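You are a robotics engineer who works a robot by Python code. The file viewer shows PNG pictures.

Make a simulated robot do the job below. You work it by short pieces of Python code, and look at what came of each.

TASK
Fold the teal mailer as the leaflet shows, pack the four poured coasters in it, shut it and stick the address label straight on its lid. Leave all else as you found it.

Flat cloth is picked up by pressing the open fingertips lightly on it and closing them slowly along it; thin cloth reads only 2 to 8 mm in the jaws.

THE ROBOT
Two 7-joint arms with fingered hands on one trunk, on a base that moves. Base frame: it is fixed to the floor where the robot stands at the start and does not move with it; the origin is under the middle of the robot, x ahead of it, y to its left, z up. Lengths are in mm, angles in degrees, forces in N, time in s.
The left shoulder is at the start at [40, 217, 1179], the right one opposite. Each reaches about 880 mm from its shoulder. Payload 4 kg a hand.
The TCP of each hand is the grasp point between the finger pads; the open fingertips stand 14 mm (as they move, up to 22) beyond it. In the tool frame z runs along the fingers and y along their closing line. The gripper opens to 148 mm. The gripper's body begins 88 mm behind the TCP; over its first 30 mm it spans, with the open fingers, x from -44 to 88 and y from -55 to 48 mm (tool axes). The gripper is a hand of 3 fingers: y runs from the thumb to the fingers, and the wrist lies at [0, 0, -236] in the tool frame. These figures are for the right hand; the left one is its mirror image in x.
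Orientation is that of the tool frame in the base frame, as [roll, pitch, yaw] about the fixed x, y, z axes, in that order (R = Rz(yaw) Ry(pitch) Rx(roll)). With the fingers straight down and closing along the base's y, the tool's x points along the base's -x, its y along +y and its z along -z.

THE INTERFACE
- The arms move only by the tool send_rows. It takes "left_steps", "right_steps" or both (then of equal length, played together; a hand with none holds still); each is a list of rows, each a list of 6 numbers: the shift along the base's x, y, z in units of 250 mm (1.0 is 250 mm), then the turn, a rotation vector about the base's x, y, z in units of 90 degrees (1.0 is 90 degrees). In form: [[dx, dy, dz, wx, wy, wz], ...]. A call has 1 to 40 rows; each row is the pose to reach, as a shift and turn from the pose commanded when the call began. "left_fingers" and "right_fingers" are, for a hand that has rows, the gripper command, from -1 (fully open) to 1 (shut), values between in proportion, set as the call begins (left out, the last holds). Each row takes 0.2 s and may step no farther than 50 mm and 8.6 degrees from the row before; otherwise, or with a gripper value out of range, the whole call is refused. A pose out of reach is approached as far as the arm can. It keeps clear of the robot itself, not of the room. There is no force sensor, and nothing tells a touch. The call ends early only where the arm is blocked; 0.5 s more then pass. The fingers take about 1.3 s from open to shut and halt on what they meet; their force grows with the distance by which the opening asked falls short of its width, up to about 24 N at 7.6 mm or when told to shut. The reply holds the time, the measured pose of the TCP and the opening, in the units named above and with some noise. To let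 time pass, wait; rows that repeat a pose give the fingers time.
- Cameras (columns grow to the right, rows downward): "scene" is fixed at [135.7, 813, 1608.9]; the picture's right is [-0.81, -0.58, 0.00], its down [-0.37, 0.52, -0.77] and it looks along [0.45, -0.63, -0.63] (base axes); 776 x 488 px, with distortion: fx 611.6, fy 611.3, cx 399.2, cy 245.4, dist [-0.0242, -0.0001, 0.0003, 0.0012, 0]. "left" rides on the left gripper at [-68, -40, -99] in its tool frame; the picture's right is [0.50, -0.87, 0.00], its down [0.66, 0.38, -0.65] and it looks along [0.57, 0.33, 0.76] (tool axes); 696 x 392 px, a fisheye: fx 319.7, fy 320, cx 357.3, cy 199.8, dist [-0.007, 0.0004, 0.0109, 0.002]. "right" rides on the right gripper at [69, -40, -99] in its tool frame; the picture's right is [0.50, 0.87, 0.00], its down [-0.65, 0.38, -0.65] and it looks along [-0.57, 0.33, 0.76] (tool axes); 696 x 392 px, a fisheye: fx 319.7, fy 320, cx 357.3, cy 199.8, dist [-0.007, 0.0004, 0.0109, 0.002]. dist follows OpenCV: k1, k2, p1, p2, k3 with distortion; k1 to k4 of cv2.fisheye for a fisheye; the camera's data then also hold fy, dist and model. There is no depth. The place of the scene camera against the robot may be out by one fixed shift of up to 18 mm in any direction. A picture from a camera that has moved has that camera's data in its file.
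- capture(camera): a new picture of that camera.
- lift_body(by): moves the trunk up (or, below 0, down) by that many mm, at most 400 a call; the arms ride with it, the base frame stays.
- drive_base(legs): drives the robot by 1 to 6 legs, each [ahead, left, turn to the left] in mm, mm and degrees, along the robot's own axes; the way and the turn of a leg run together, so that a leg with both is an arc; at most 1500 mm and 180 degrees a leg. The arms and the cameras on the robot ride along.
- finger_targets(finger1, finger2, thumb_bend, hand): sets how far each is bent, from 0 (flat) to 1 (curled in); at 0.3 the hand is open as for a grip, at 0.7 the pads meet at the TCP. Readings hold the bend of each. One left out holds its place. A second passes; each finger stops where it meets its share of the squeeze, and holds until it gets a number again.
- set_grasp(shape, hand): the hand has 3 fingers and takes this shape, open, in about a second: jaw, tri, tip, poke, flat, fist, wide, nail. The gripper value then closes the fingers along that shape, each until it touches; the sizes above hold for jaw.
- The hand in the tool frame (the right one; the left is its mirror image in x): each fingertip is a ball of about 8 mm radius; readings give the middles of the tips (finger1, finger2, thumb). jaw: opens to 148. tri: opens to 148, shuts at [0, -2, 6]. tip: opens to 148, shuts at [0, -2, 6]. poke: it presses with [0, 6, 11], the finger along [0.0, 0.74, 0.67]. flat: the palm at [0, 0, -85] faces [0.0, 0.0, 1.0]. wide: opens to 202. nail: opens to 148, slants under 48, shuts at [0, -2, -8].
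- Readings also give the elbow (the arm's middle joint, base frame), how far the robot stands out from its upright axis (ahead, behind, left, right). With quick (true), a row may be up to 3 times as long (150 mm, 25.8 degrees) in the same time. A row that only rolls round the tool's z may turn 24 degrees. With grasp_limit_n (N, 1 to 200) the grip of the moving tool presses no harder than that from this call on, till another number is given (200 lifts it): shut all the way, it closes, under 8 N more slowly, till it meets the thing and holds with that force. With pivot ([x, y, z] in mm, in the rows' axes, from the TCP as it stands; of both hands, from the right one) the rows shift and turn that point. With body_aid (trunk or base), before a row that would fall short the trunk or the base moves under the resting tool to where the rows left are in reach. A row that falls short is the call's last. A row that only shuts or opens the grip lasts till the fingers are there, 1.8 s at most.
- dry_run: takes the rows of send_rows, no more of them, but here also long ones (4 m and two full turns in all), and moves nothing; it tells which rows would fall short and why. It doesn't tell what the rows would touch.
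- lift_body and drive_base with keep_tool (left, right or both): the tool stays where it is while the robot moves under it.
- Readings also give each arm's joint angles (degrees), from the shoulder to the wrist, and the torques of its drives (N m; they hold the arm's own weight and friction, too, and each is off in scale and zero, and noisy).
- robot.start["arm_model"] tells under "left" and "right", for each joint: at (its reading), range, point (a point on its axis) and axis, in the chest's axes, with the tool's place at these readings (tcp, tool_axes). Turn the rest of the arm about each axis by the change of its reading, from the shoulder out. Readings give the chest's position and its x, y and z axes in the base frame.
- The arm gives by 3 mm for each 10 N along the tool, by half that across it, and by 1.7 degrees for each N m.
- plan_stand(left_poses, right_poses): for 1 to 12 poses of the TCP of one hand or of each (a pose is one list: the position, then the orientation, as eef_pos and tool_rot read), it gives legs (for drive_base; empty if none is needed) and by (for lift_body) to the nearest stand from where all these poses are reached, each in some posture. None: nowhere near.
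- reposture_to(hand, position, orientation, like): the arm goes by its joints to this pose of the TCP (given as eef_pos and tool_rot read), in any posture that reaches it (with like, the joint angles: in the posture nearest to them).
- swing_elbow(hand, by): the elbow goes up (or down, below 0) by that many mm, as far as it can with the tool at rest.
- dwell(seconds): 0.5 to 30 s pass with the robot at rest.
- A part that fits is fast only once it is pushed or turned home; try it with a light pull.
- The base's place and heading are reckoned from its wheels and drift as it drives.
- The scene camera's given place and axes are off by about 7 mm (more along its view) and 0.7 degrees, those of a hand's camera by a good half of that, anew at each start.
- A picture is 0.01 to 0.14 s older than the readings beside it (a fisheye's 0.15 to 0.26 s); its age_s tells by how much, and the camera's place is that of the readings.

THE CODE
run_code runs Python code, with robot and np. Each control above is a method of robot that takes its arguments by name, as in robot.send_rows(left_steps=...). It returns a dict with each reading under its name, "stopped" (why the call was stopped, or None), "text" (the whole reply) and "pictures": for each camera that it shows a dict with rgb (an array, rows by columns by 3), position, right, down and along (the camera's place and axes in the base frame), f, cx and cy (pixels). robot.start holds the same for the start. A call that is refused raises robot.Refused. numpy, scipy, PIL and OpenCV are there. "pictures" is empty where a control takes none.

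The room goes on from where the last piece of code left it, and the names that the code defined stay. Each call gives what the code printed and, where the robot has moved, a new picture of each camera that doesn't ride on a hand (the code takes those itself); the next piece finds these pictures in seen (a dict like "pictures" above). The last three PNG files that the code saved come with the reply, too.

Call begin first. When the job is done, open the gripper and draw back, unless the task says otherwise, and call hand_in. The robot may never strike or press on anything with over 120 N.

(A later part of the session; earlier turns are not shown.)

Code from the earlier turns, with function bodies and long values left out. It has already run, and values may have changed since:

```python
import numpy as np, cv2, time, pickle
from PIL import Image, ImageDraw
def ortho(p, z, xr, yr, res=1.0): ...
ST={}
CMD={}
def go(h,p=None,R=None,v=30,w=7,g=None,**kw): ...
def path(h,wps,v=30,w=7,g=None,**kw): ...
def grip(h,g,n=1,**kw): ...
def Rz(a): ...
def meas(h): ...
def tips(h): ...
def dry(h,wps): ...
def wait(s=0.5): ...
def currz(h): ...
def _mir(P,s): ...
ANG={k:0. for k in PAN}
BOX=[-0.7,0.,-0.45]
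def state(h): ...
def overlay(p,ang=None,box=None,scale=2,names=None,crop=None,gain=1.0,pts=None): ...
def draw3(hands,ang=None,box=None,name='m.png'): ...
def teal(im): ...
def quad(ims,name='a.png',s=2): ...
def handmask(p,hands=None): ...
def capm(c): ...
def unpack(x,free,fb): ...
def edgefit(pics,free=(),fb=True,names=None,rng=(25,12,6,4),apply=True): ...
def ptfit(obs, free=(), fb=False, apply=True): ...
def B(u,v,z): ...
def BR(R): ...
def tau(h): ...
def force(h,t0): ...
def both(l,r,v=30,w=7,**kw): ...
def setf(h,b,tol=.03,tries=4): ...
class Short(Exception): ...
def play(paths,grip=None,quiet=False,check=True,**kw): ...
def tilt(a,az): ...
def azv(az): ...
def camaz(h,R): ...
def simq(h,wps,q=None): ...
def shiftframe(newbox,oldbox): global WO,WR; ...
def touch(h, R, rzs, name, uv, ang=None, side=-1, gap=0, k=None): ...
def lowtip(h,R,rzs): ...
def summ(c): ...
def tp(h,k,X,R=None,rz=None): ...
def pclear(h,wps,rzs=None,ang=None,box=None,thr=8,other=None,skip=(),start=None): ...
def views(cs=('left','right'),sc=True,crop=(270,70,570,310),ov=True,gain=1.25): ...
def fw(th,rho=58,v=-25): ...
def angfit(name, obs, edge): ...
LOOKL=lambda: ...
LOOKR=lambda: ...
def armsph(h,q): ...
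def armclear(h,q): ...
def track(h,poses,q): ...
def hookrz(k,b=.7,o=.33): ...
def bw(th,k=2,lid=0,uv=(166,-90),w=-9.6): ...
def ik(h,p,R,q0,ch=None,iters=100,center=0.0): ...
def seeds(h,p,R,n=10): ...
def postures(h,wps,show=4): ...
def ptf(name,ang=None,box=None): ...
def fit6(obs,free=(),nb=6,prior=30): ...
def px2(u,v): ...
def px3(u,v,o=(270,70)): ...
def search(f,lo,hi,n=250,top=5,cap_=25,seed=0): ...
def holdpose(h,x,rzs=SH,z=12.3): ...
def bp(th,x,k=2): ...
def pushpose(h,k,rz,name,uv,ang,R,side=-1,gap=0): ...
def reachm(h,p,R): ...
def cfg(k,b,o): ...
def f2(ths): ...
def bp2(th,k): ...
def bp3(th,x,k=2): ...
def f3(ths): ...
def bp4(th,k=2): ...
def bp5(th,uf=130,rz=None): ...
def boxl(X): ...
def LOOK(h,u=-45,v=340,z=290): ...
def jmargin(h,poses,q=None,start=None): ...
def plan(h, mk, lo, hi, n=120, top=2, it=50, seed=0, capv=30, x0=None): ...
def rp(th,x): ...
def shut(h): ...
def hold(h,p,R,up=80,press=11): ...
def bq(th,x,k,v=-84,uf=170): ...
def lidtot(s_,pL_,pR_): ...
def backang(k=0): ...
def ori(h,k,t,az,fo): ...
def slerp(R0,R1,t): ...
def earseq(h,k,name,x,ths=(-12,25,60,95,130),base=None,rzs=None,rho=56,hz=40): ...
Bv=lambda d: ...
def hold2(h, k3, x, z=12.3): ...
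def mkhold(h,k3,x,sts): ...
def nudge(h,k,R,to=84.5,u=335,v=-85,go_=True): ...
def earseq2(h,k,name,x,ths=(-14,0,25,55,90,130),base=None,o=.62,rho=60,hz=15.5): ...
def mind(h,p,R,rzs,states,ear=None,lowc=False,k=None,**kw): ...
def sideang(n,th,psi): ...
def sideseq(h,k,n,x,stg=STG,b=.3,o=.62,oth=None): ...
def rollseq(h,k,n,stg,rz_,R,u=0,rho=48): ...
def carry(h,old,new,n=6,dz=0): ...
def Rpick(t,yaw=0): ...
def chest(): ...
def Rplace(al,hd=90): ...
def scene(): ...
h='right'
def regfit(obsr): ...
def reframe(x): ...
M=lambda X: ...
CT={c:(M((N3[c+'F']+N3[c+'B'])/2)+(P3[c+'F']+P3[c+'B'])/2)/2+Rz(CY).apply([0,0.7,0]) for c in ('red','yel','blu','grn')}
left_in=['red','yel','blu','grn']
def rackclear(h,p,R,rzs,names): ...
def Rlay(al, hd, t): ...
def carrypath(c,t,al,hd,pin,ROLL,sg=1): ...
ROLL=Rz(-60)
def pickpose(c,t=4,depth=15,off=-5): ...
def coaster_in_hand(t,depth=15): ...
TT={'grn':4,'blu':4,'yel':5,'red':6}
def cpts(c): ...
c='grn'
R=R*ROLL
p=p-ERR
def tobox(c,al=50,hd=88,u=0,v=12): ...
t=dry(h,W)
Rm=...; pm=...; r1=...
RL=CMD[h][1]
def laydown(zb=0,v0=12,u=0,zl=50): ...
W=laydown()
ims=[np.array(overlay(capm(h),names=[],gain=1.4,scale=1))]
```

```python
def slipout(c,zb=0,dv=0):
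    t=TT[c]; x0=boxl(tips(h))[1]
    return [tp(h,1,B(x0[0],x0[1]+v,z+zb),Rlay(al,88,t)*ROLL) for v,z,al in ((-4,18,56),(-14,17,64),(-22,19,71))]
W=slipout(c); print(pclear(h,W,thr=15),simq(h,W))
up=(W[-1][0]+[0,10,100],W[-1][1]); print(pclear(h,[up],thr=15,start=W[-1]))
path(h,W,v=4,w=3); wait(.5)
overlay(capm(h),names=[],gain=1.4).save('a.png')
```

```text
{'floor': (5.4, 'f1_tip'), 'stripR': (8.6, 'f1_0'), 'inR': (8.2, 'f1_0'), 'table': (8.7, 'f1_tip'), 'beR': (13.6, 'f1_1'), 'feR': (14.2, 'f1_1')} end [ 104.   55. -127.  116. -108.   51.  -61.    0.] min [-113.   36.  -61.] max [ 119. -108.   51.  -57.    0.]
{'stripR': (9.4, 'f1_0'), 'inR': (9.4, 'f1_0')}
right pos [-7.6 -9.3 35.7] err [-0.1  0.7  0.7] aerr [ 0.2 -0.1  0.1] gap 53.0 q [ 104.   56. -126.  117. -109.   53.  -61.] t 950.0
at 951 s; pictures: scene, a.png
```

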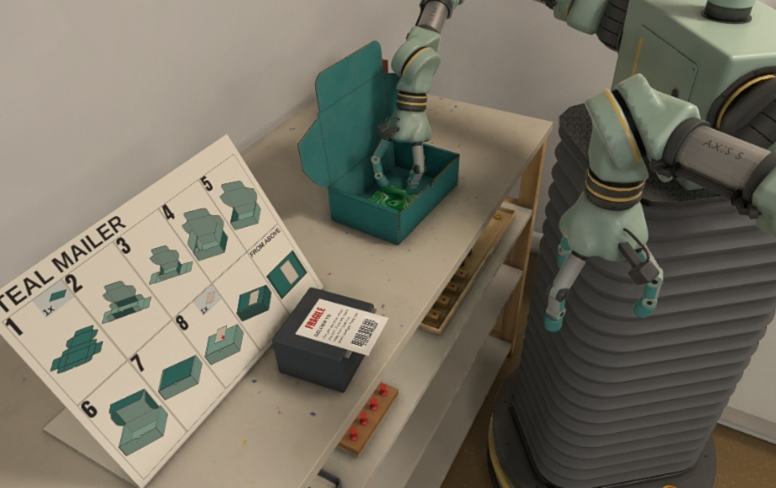

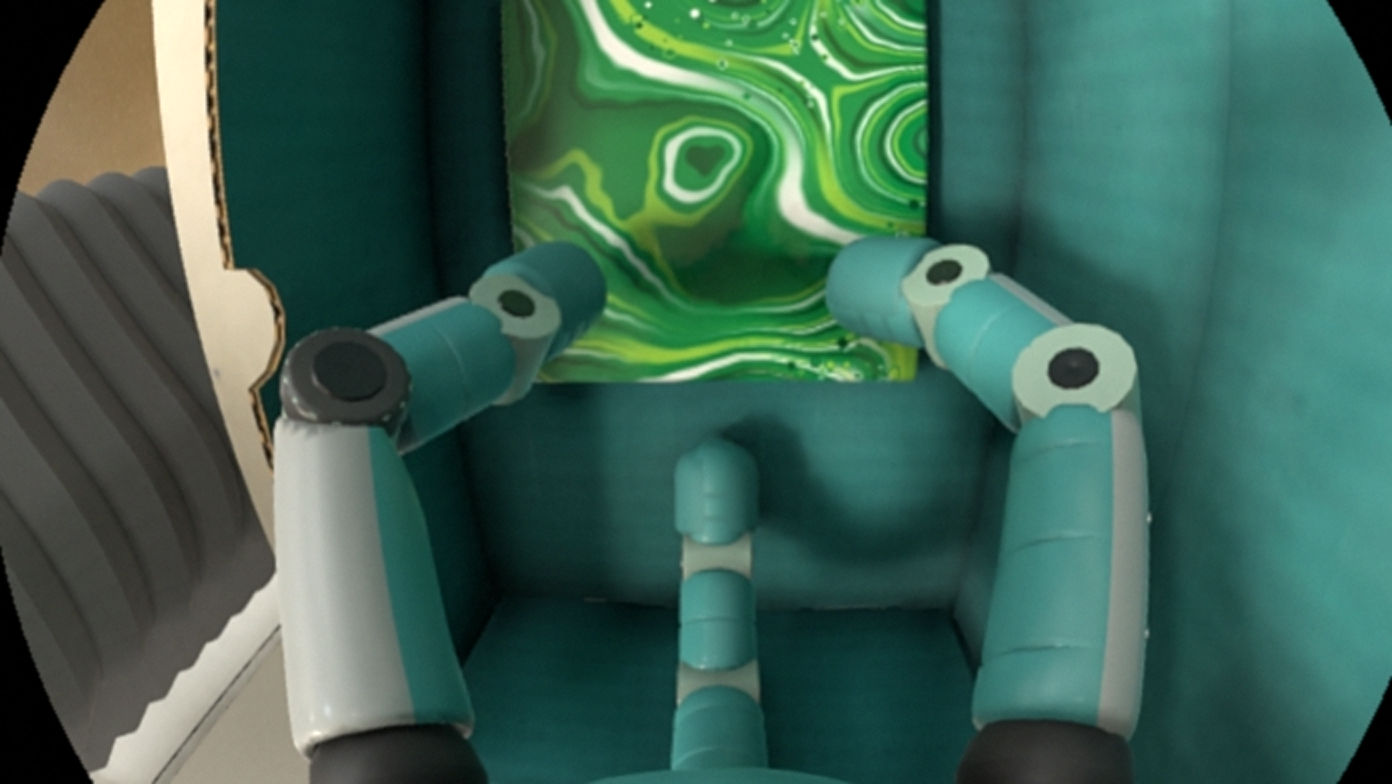

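```python
go(h,*up,v=15,quiet=True); go(h,B(0,-10,140),Rlay(55,88,4)*ROLL,quiet=True); wait(.5)
r1=capm(h); overlay(r1,gain=1.4).save('b.png')
def findcoaster(p,z):
    im=ortho(p,z,(BOX[0]-90,BOX[0]+90),(BOX[1]-130,BOX[1]+130),.5); return im
Image.fromarray(findcoaster(r1,10)).save('c.png')
def torack(c):
    p,R=pickpose(c,TT[c]); R=R*ROLL
    return [(B(0,-90,170),Rlay(60,88,4)*ROLL),(B(15,-235,180),Rlay(75,88,4)*ROLL),(np.array([120,-300,190]),Rz(90)*Rpick(0)*ROLL),(np.array([190,p[1],175]),R),(p+[0,0,60],R)]
c='blu'; W=torack(c); print(pclear(h,W,thr=25))
path(h,W,g=.58,v=35,w=8)
def align(c):
    p,R=pickpose(c,TT[c]); R=R*ROLL
    go(h,p+[0,0,32],R,v=15,quiet=True); E=[]
    for i in range(3): wait(.5); E.append(meas(h)[0]-CMD[h][0])
    E=np.mean(E,0); print('offset',E,currz(h))
    r1=capm(h); overlay(r1,names=[],pts=np.vstack([cpts(k) for k in left_in]),gain=1.3).save('a.png'); return E
for k in CT: CT[k]=CT[k]+[0,.8,0]
E=align(c)
```

```text
{}
right pos [ 275.  -308.4  155.6] err [0.4 0.2 0.1] aerr [-0.1  0.1  0.1] gap 31.4 q [ 107.   63. -112.   48. -114.  104.   15.] t 961.5
offset [-0.   0.4 -0. ] [(22.77, 5.3), (23.7896, 5.9), (22.7, 5.7)]
at 965 s; pictures: scene, b.png, c.png, a.png
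```

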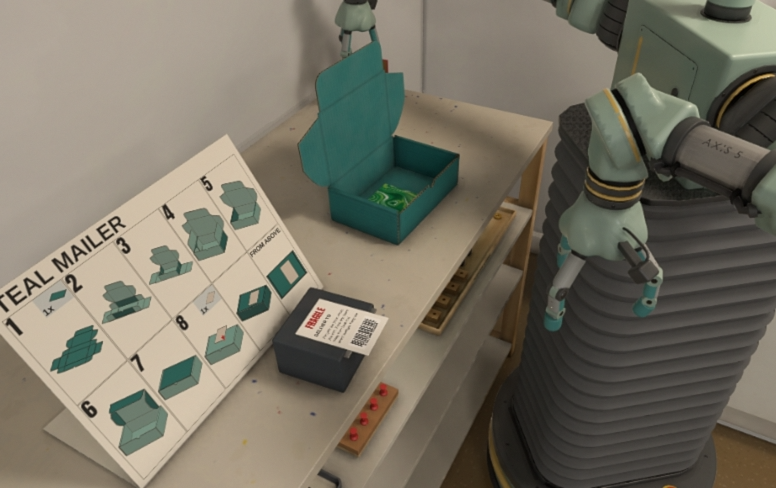

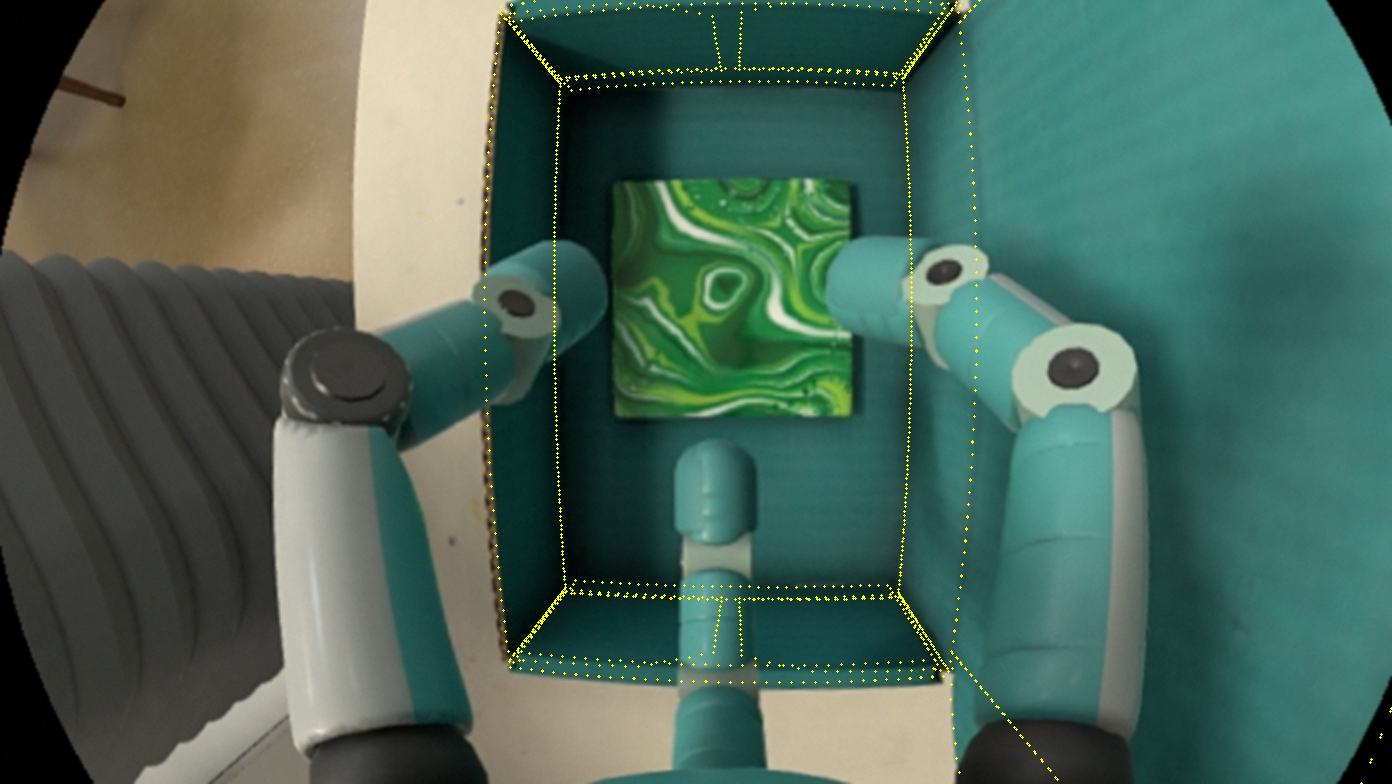

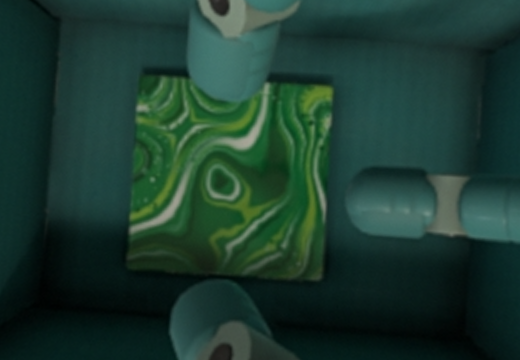

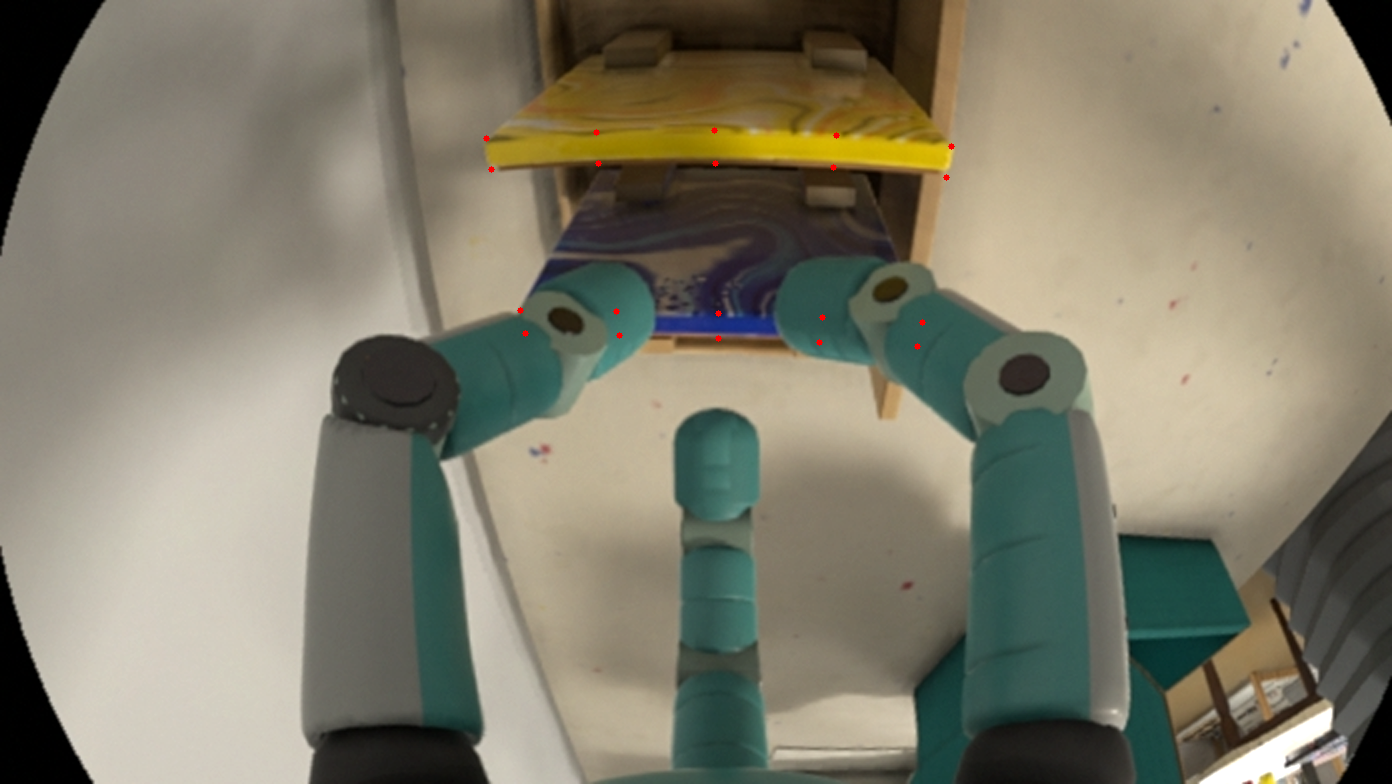

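```python
print(c, left_in, E, BOX, ANG)
print(CMD['right'][0], CMD['right'][1].as_rotvec(degrees=True) if hasattr(CMD['right'][1],'as_rotvec') else CMD['right'][1])
import inspect
views(['right'])
```

```text
blu ['red', 'yel', 'blu'] [-0.   0.4 -0. ] [-7.1043552319733925, 15.11532764000788, -3.846103692030584] {'floor': 0.0, 'front': 89, 'back': 88, 'lid': -4, 'tuck': 0.0, 'feL': 90, 'beL': 90, 'sideL': 90, 'stripL': 90.0, 'inL': 90.0, 'dustL': 0.0, 'feR': 90.0, 'beR': 90.0, 'sideR': 90.0, 'stripR': 90.0, 'inR': 90.0, 'dustR': 0.0}
[ 274.6 -307.8  127.5] [-93.  150.   -2.9]
at 965 s; pictures: a.png, c.png
```

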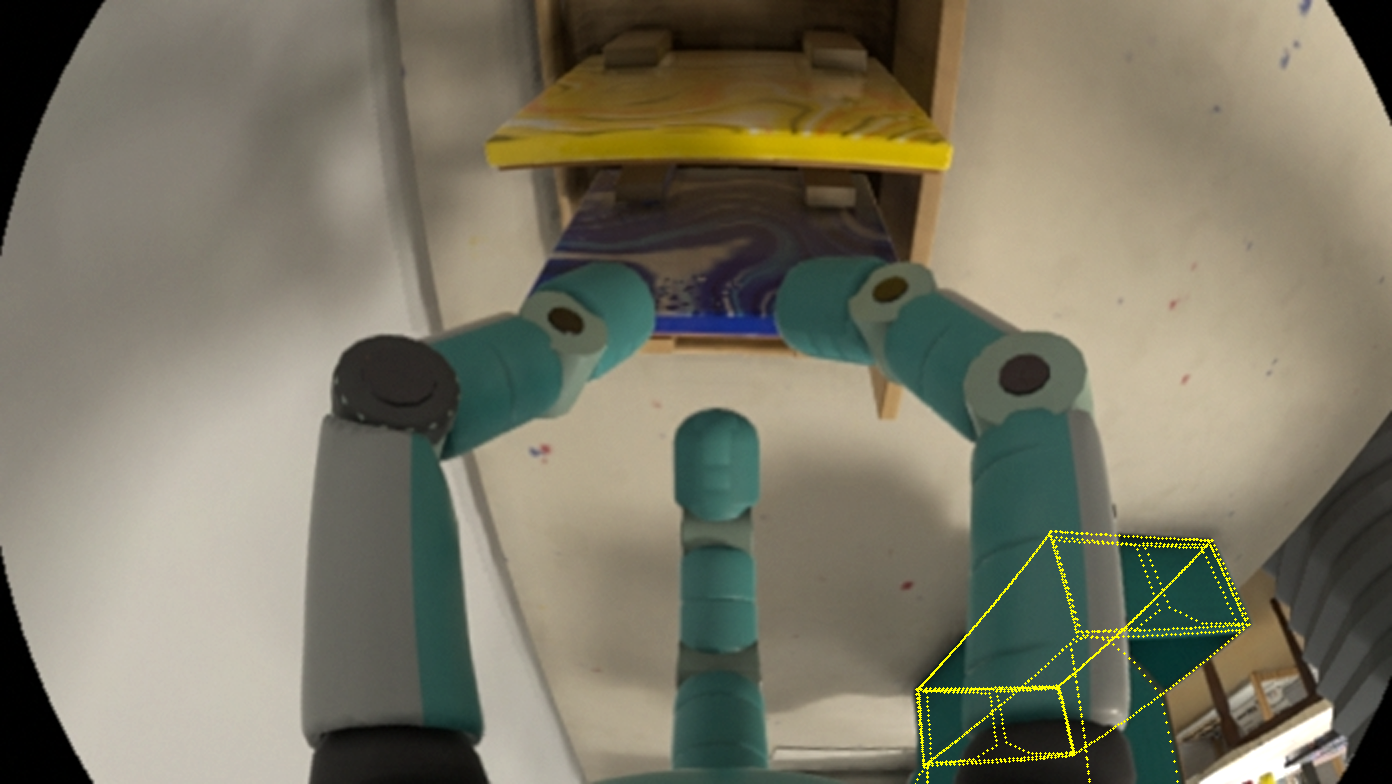

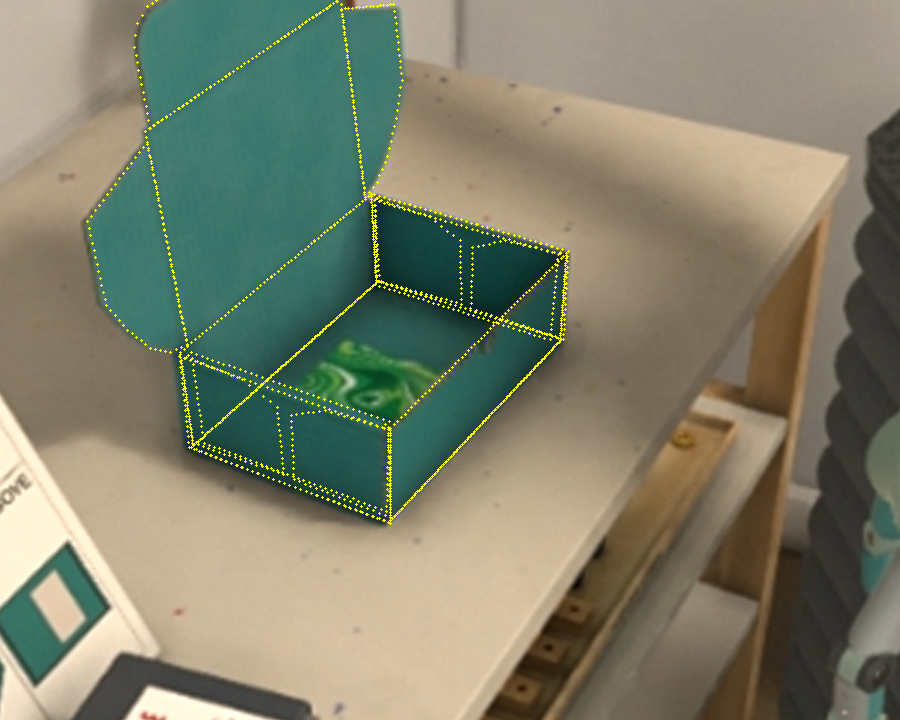

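```python
p,R=pickpose(c,TT[c]); R=R*ROLL; p=p-E
go(h,p,R,v=6); grip(h,1,n=6,grasp_limit_n=16); go(h,p+[0,0,10],R,v=5)
r1=capm(h); overlay(r1,names=[],gain=1.3).save('a.png')
go(h,p+[-2,0,78],R,v=10)
r1=capm(h); overlay(r1,names=[],gain=1.3).save('b.png')
```

```text
right pos [ 274.7 -307.1   95.3] err [ 0.1  1.1 -0.3] aerr [-0.1  0.1 -0. ] gap 31.4 q [  98.   64. -108.   49. -110.   96.   19.] t 966.8
right pos [ 274.3 -307.    94.9] err [-0.3  1.3 -0.7] aerr [-0.1  0.1 -0. ] gap 8.8 q [  98.   64. -108.   49. -110.   96.   20.] t 968.9
right pos [ 274.1 -307.2  104.4] err [-0.5  1.  -1.2] aerr [-0.1  0.  -0.1] gap 8.7 q [  99.   64. -109.   49. -111.   97.   19.] t 969.7
right pos [ 272.5 -308.2  173.5] err [-0.2  0.  -0.1] aerr [-0.2  0.2 -0.1] gap 8.5 q [ 109.   63. -112.   48. -116.  107.   14.] t 971.6
at 972 s; pictures: scene, a.png, b.png
```

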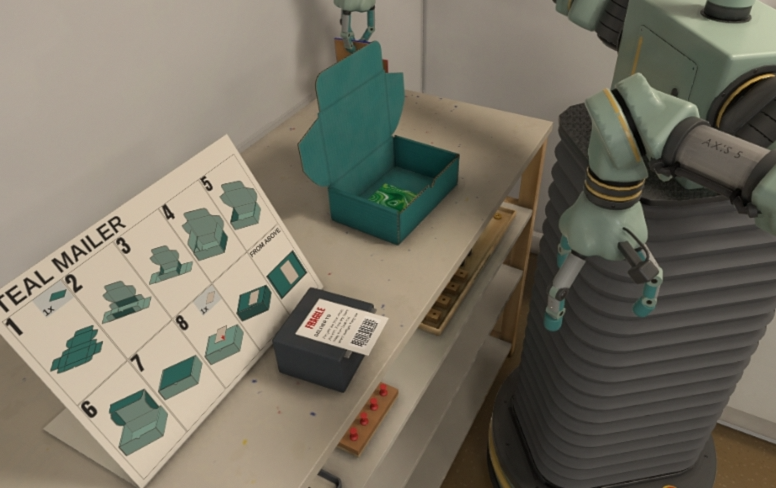

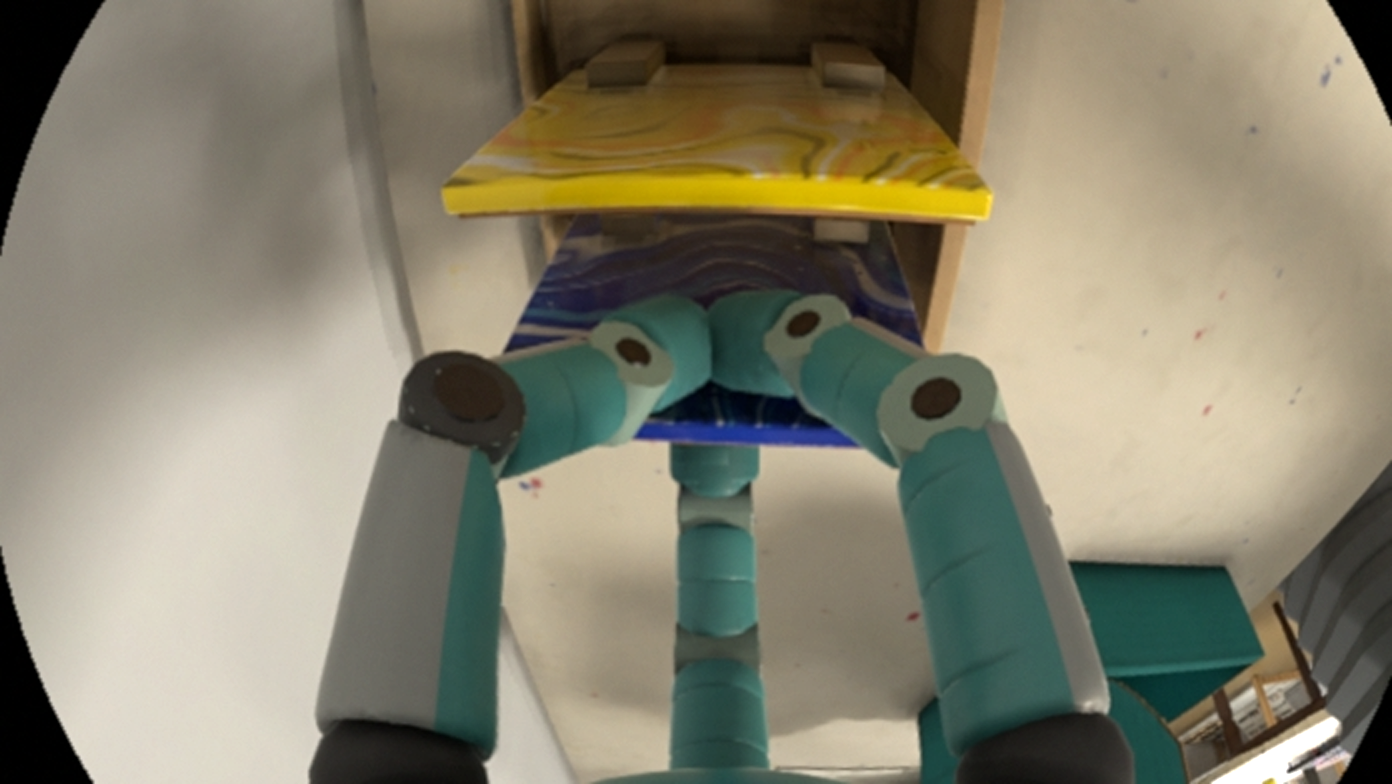

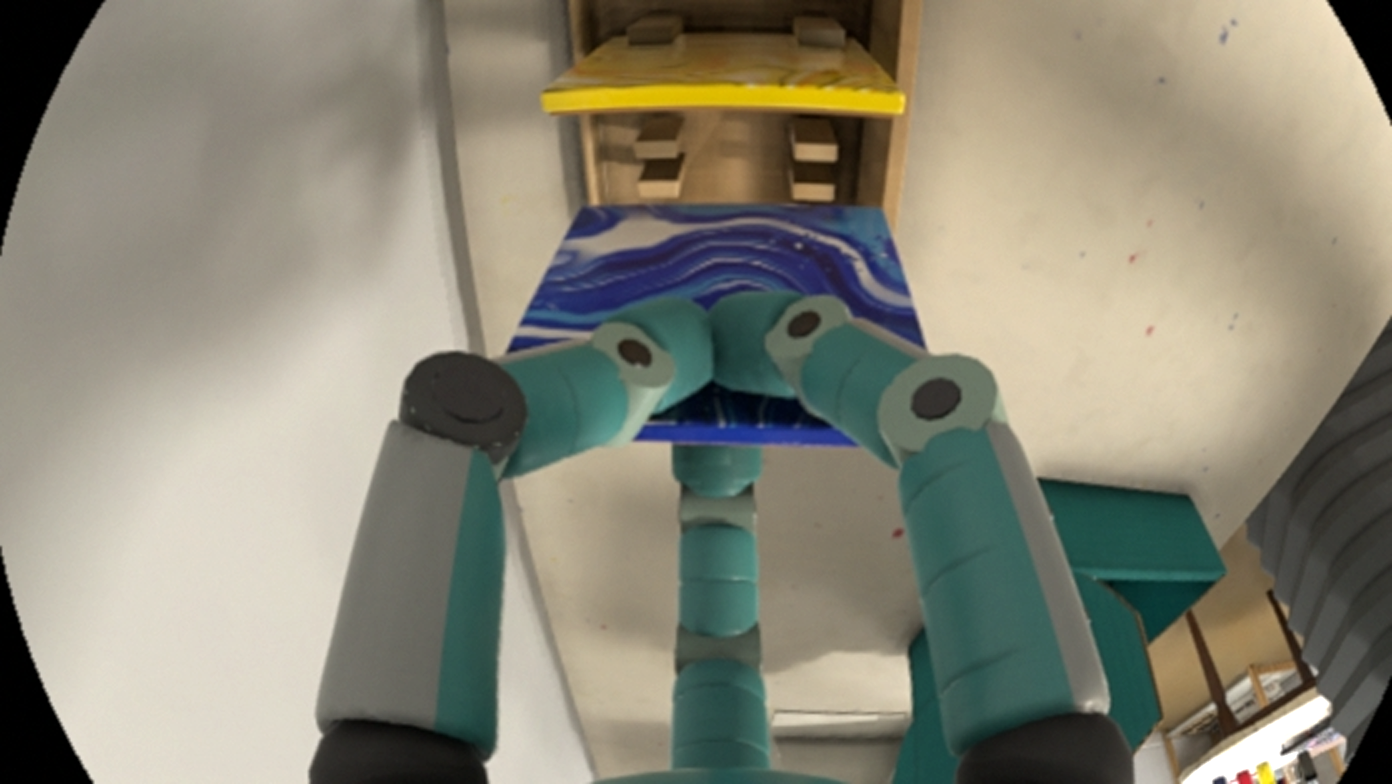

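```python
left_in.remove(c); v0=7; zb=7
path(h,tobox(c,v=v0),v=25,w=7); RL=CMD[h][1]
views(['right'])
```

```text
right pos [ -6.4  24.2 115. ] err [0.3 2.1 0. ] aerr [0.  0.  0.4] gap 8.6 q [ 105.   66. -120.  123. -107.   38.  -60.] t 982.4
at 982 s; pictures: scene, a.png, c.png
```

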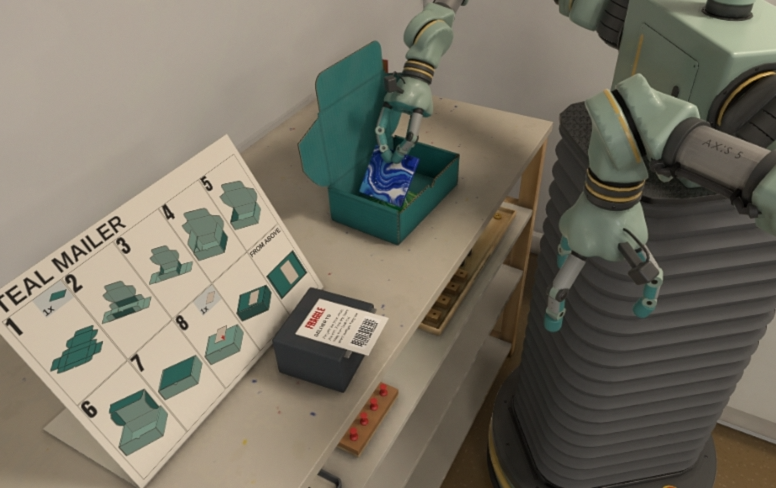

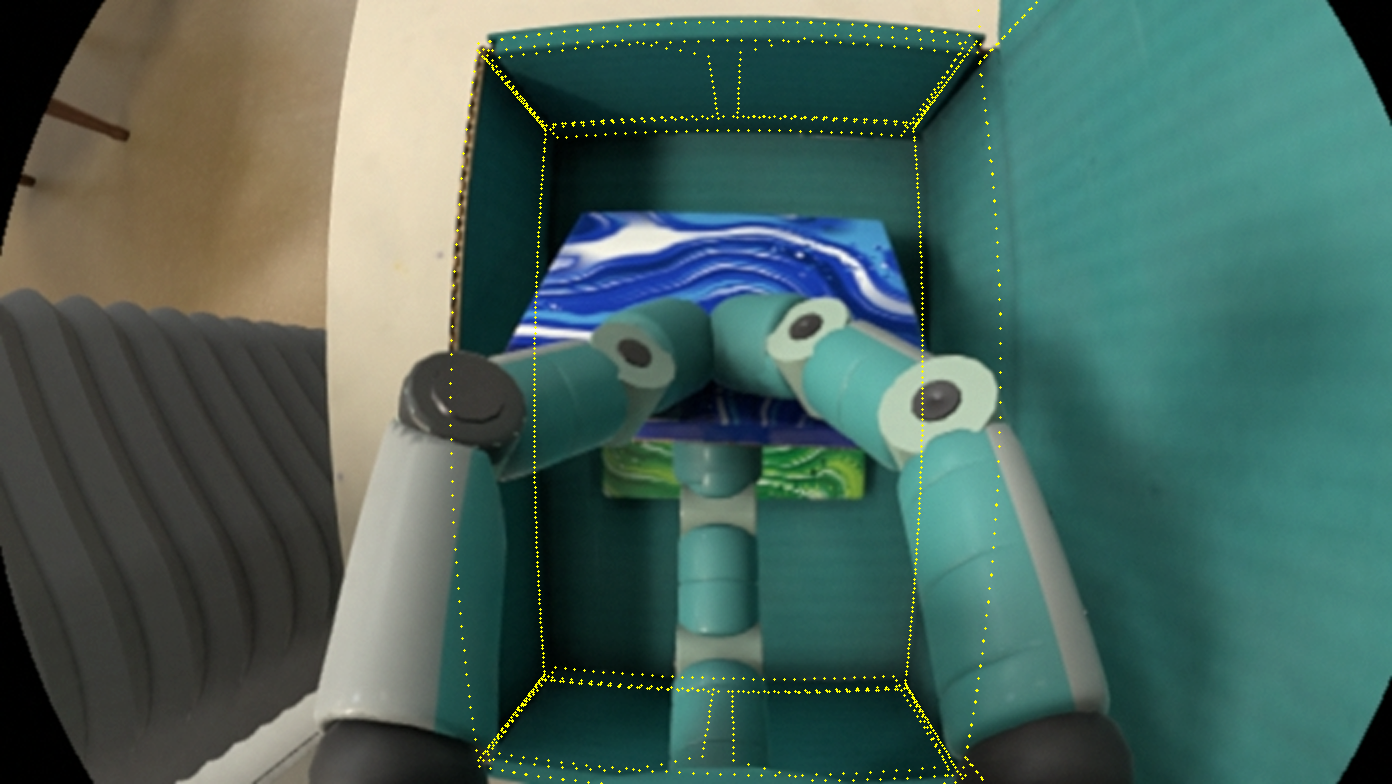

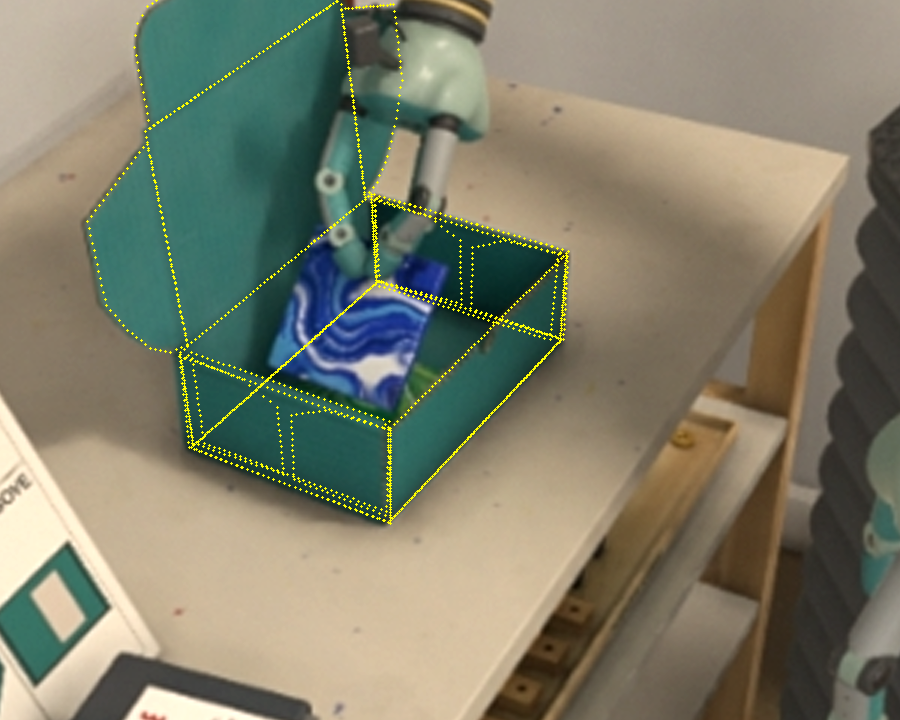

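```python
W=laydown(zb,v0); go(h,W[0][0]+[0,0,6],RL,v=15)
r1=capm(h); overlay(r1,names=[],gain=1.4).save('a.png')
path(h,W,v=4)
r1=capm(h); overlay(r1,names=[],gain=1.4).save('b.png')
print(boxl(tips(h)))
```

```text
right pos [-6.5 23.8 88.7] err [ 0.1  1.7 -0.3] aerr [0.  0.  0.2] gap 8.6 q [ 101.   65. -120.  122. -111.   35.  -57.] t 983.3
right pos [-8.2 -1.5 57.3] err [0.  0.1 0.3] aerr [ 0.5 -0.1  0.2] gap 7.8 q [  96.   68. -121.  122. -113.   31.  -58.] t 986.2
[[  2.8 -10.4  56.5]
 [ -0.2 -23.7  41.7]
 [ -6.7 -11.1  57.2]]
at 986 s; pictures: scene, a.png, b.png
```

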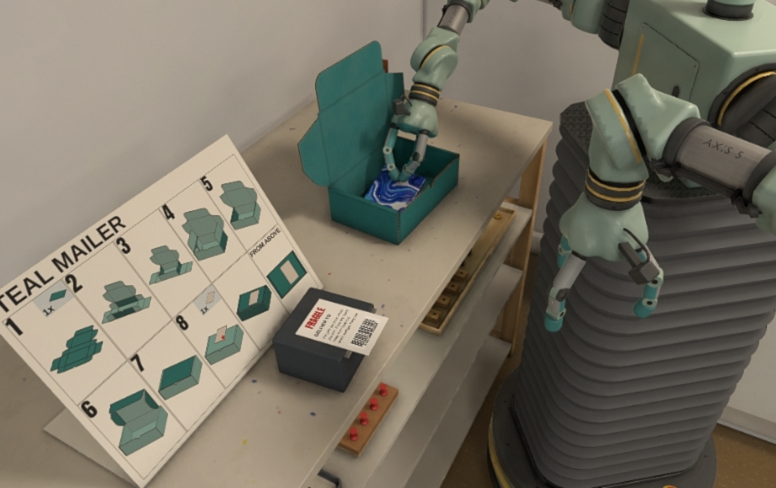

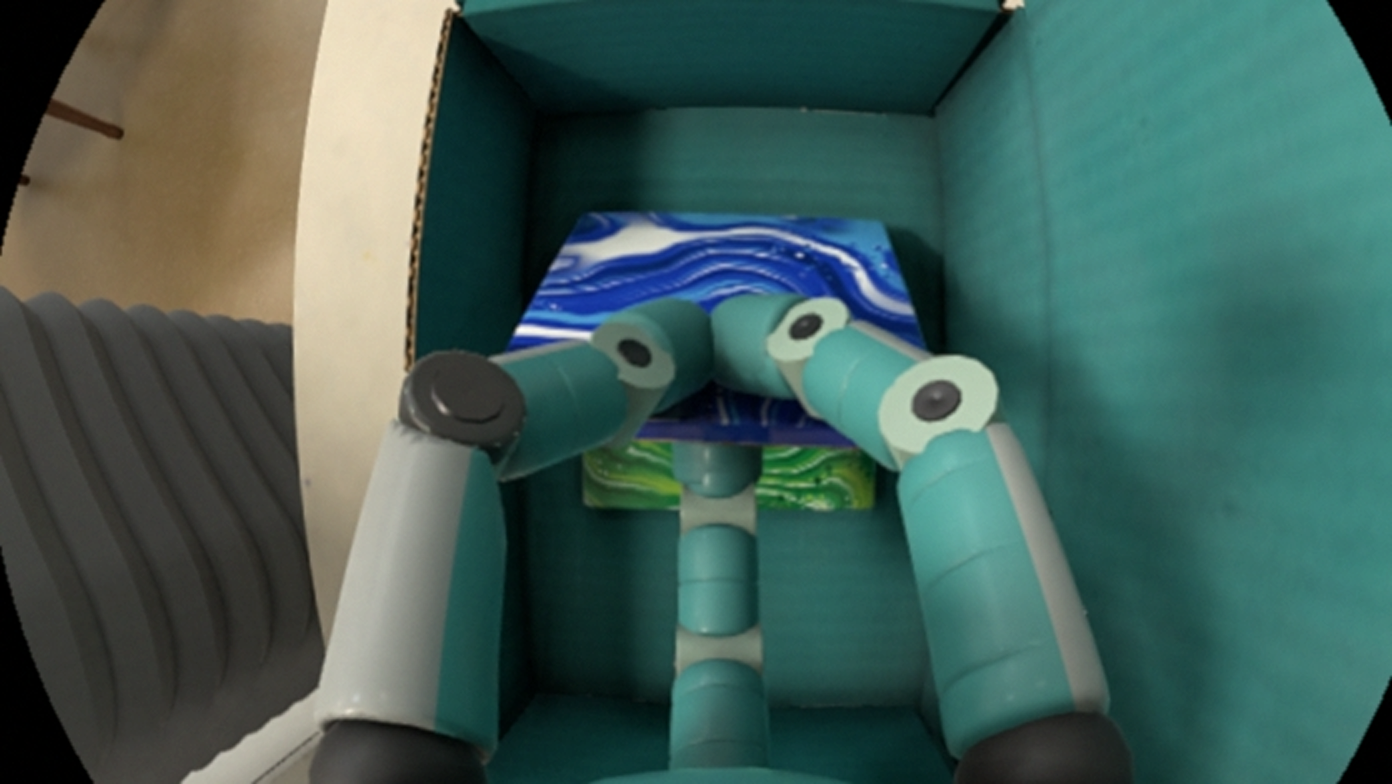

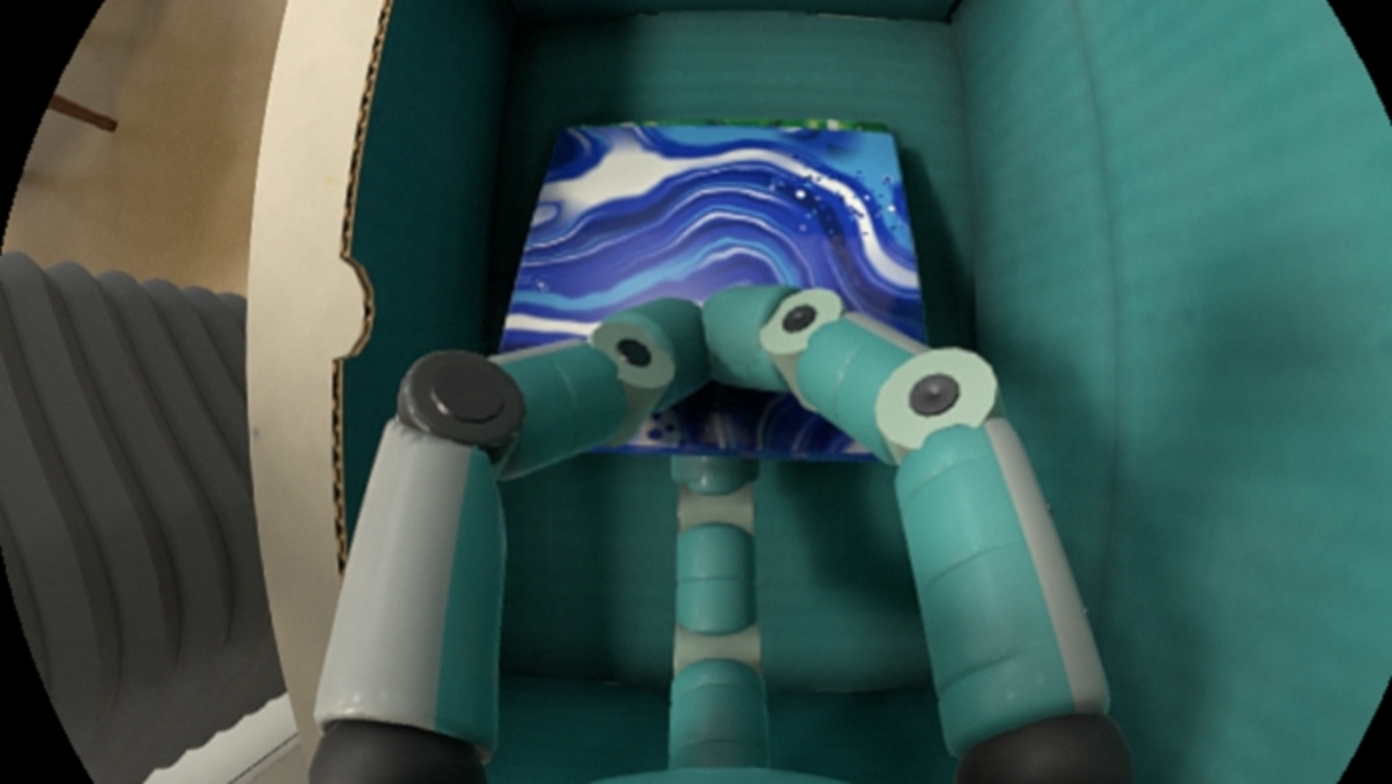

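```python
grip(h,.3,n=4); wait(.6); print(boxl(tips(h)))
r1=capm(h); overlay(r1,names=[],gain=1.4).save('a.png')
W=slipout(c,zb); path(h,W,v=4,w=3); go(h,W[-1][0]+[0,10,100],W[-1][1],v=15)
go(h,B(0,-10,140),Rlay(55,88,4)*ROLL,v=15)
r1=capm(h); overlay(r1,gain=1.4).save('b.png')
```

```text
right pos [-8.6  0.4 56.3] err [-0.3  2.  -0.7] aerr [0.1 0.  0.4] gap 51.8 q [  96.   68. -121.  122. -114.   32.  -58.] t 988.1
[[ 29.5   2.8  61.4]
 [ -1.5 -37.5  30.1]
 [-30.1   2.6  64.6]]
right pos [ -8.4 -12.4  42.1] err [ 0.7  1.3 -0. ] aerr [0.2 0.1 0.2] gap 51.7 q [ 103.   58. -123.  118. -109.   55.  -63.] t 991.0
right pos [ -9.2  -1.9 141.2] err [-0.1  1.9 -0.9] aerr [0.  0.1 0.3] gap 51.7 q [ 114.   58. -118.  119. -100.   68.  -70.] t 992.9
right pos [ -7.4   5.9 141.7] err [0.3 0.7 1.7] aerr [-0.1  0.2  0.4] gap 52.5 q [ 109.   67. -116.  124. -103.   50.  -66.] t 994.1
at 994 s; pictures: scene, a.png, b.png
```

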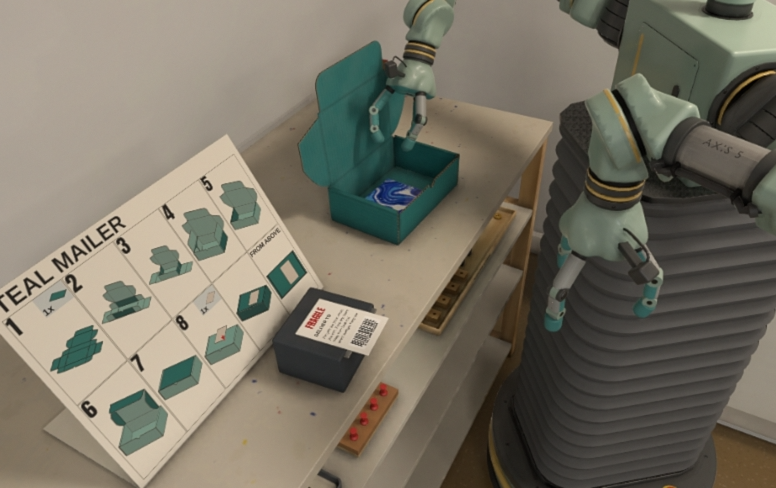

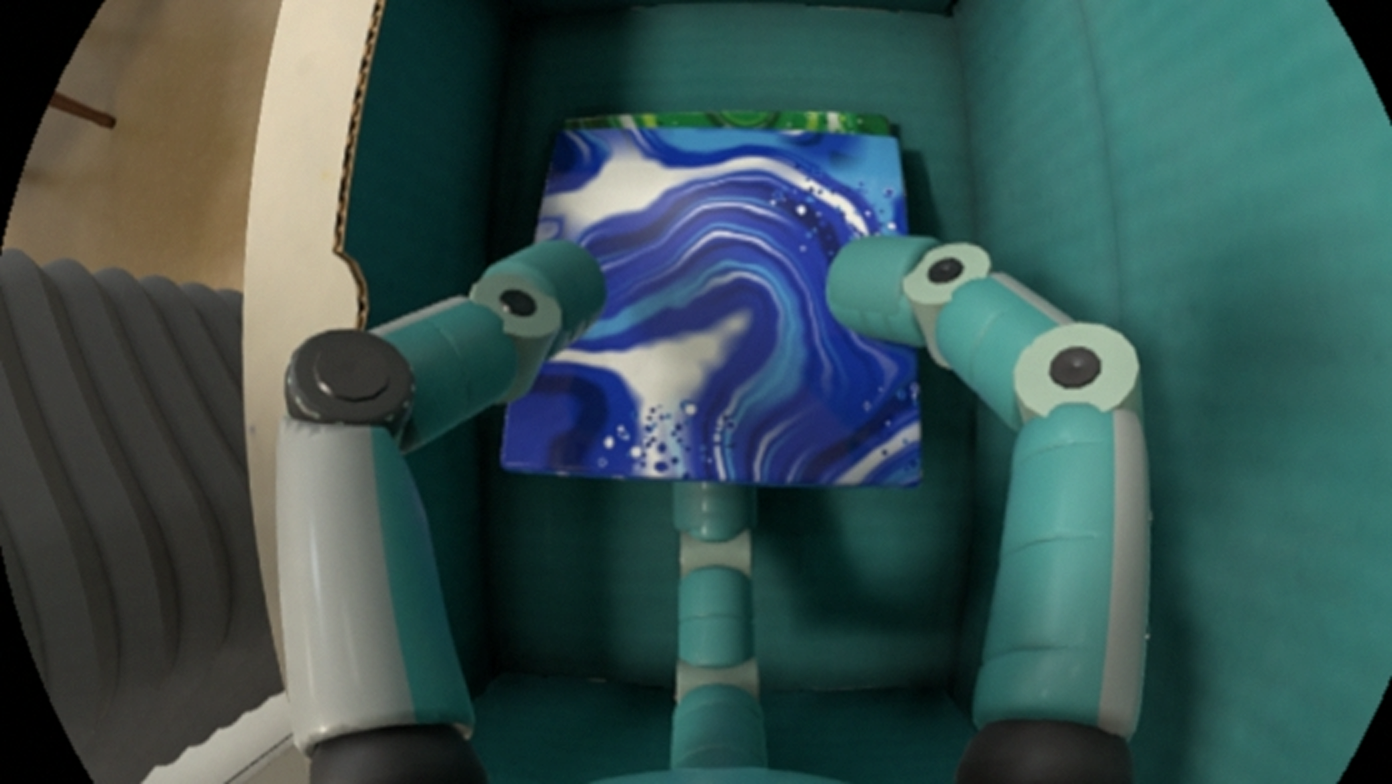

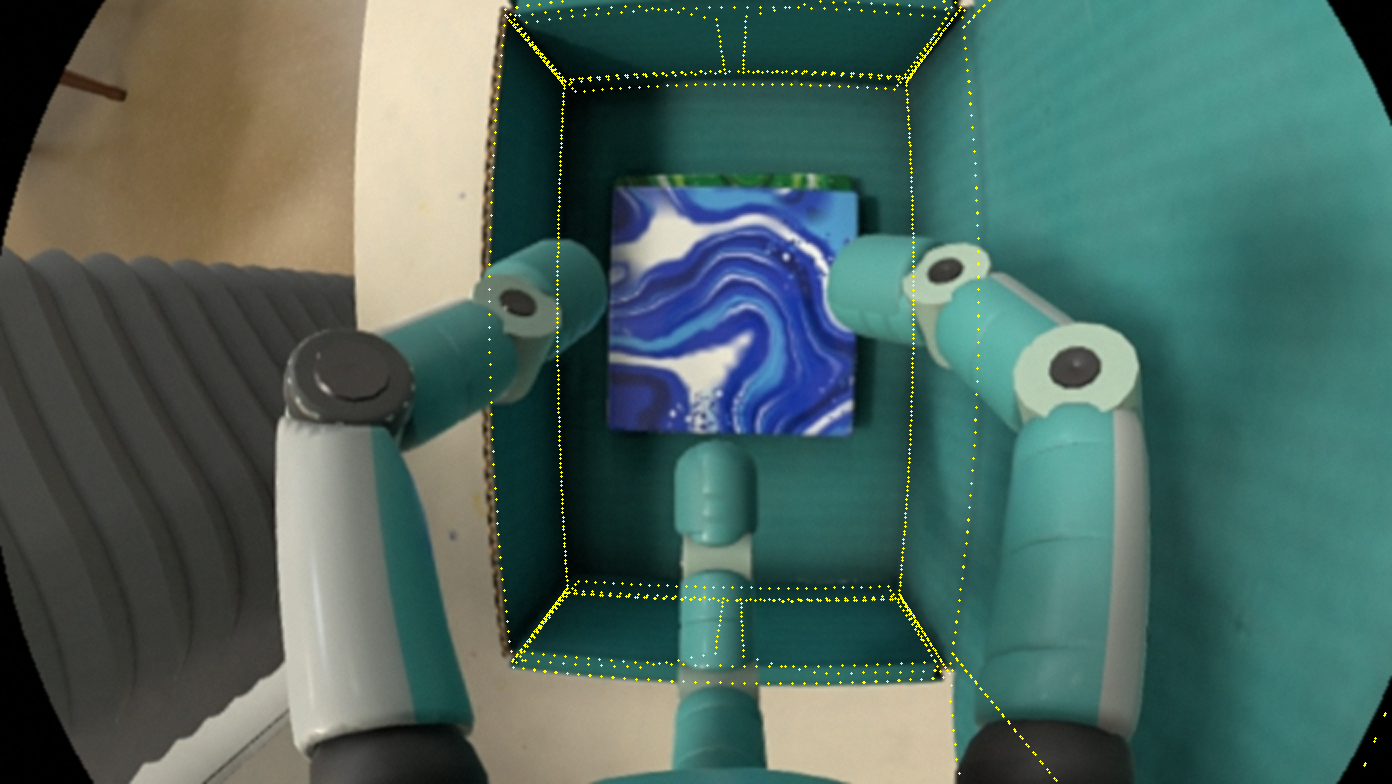

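```python
c='yel'
path(h,torack(c),g=.58,v=35,w=8); E=align(c)
```

```text
right pos [ 277.6 -351.2  155.6] err [-0.4 -0.1  0.6] aerr [0.  0.  0.1] gap 30.6 q [ 106.   66. -110.   45. -115.  103.   10.] t 1001.4
offset [ 0.8  1.8 -1. ] [(22.837, 5.9), (22.7504, 6.0), (24.2, 5.6)]
at 1004 s; pictures: scene, a.png
```

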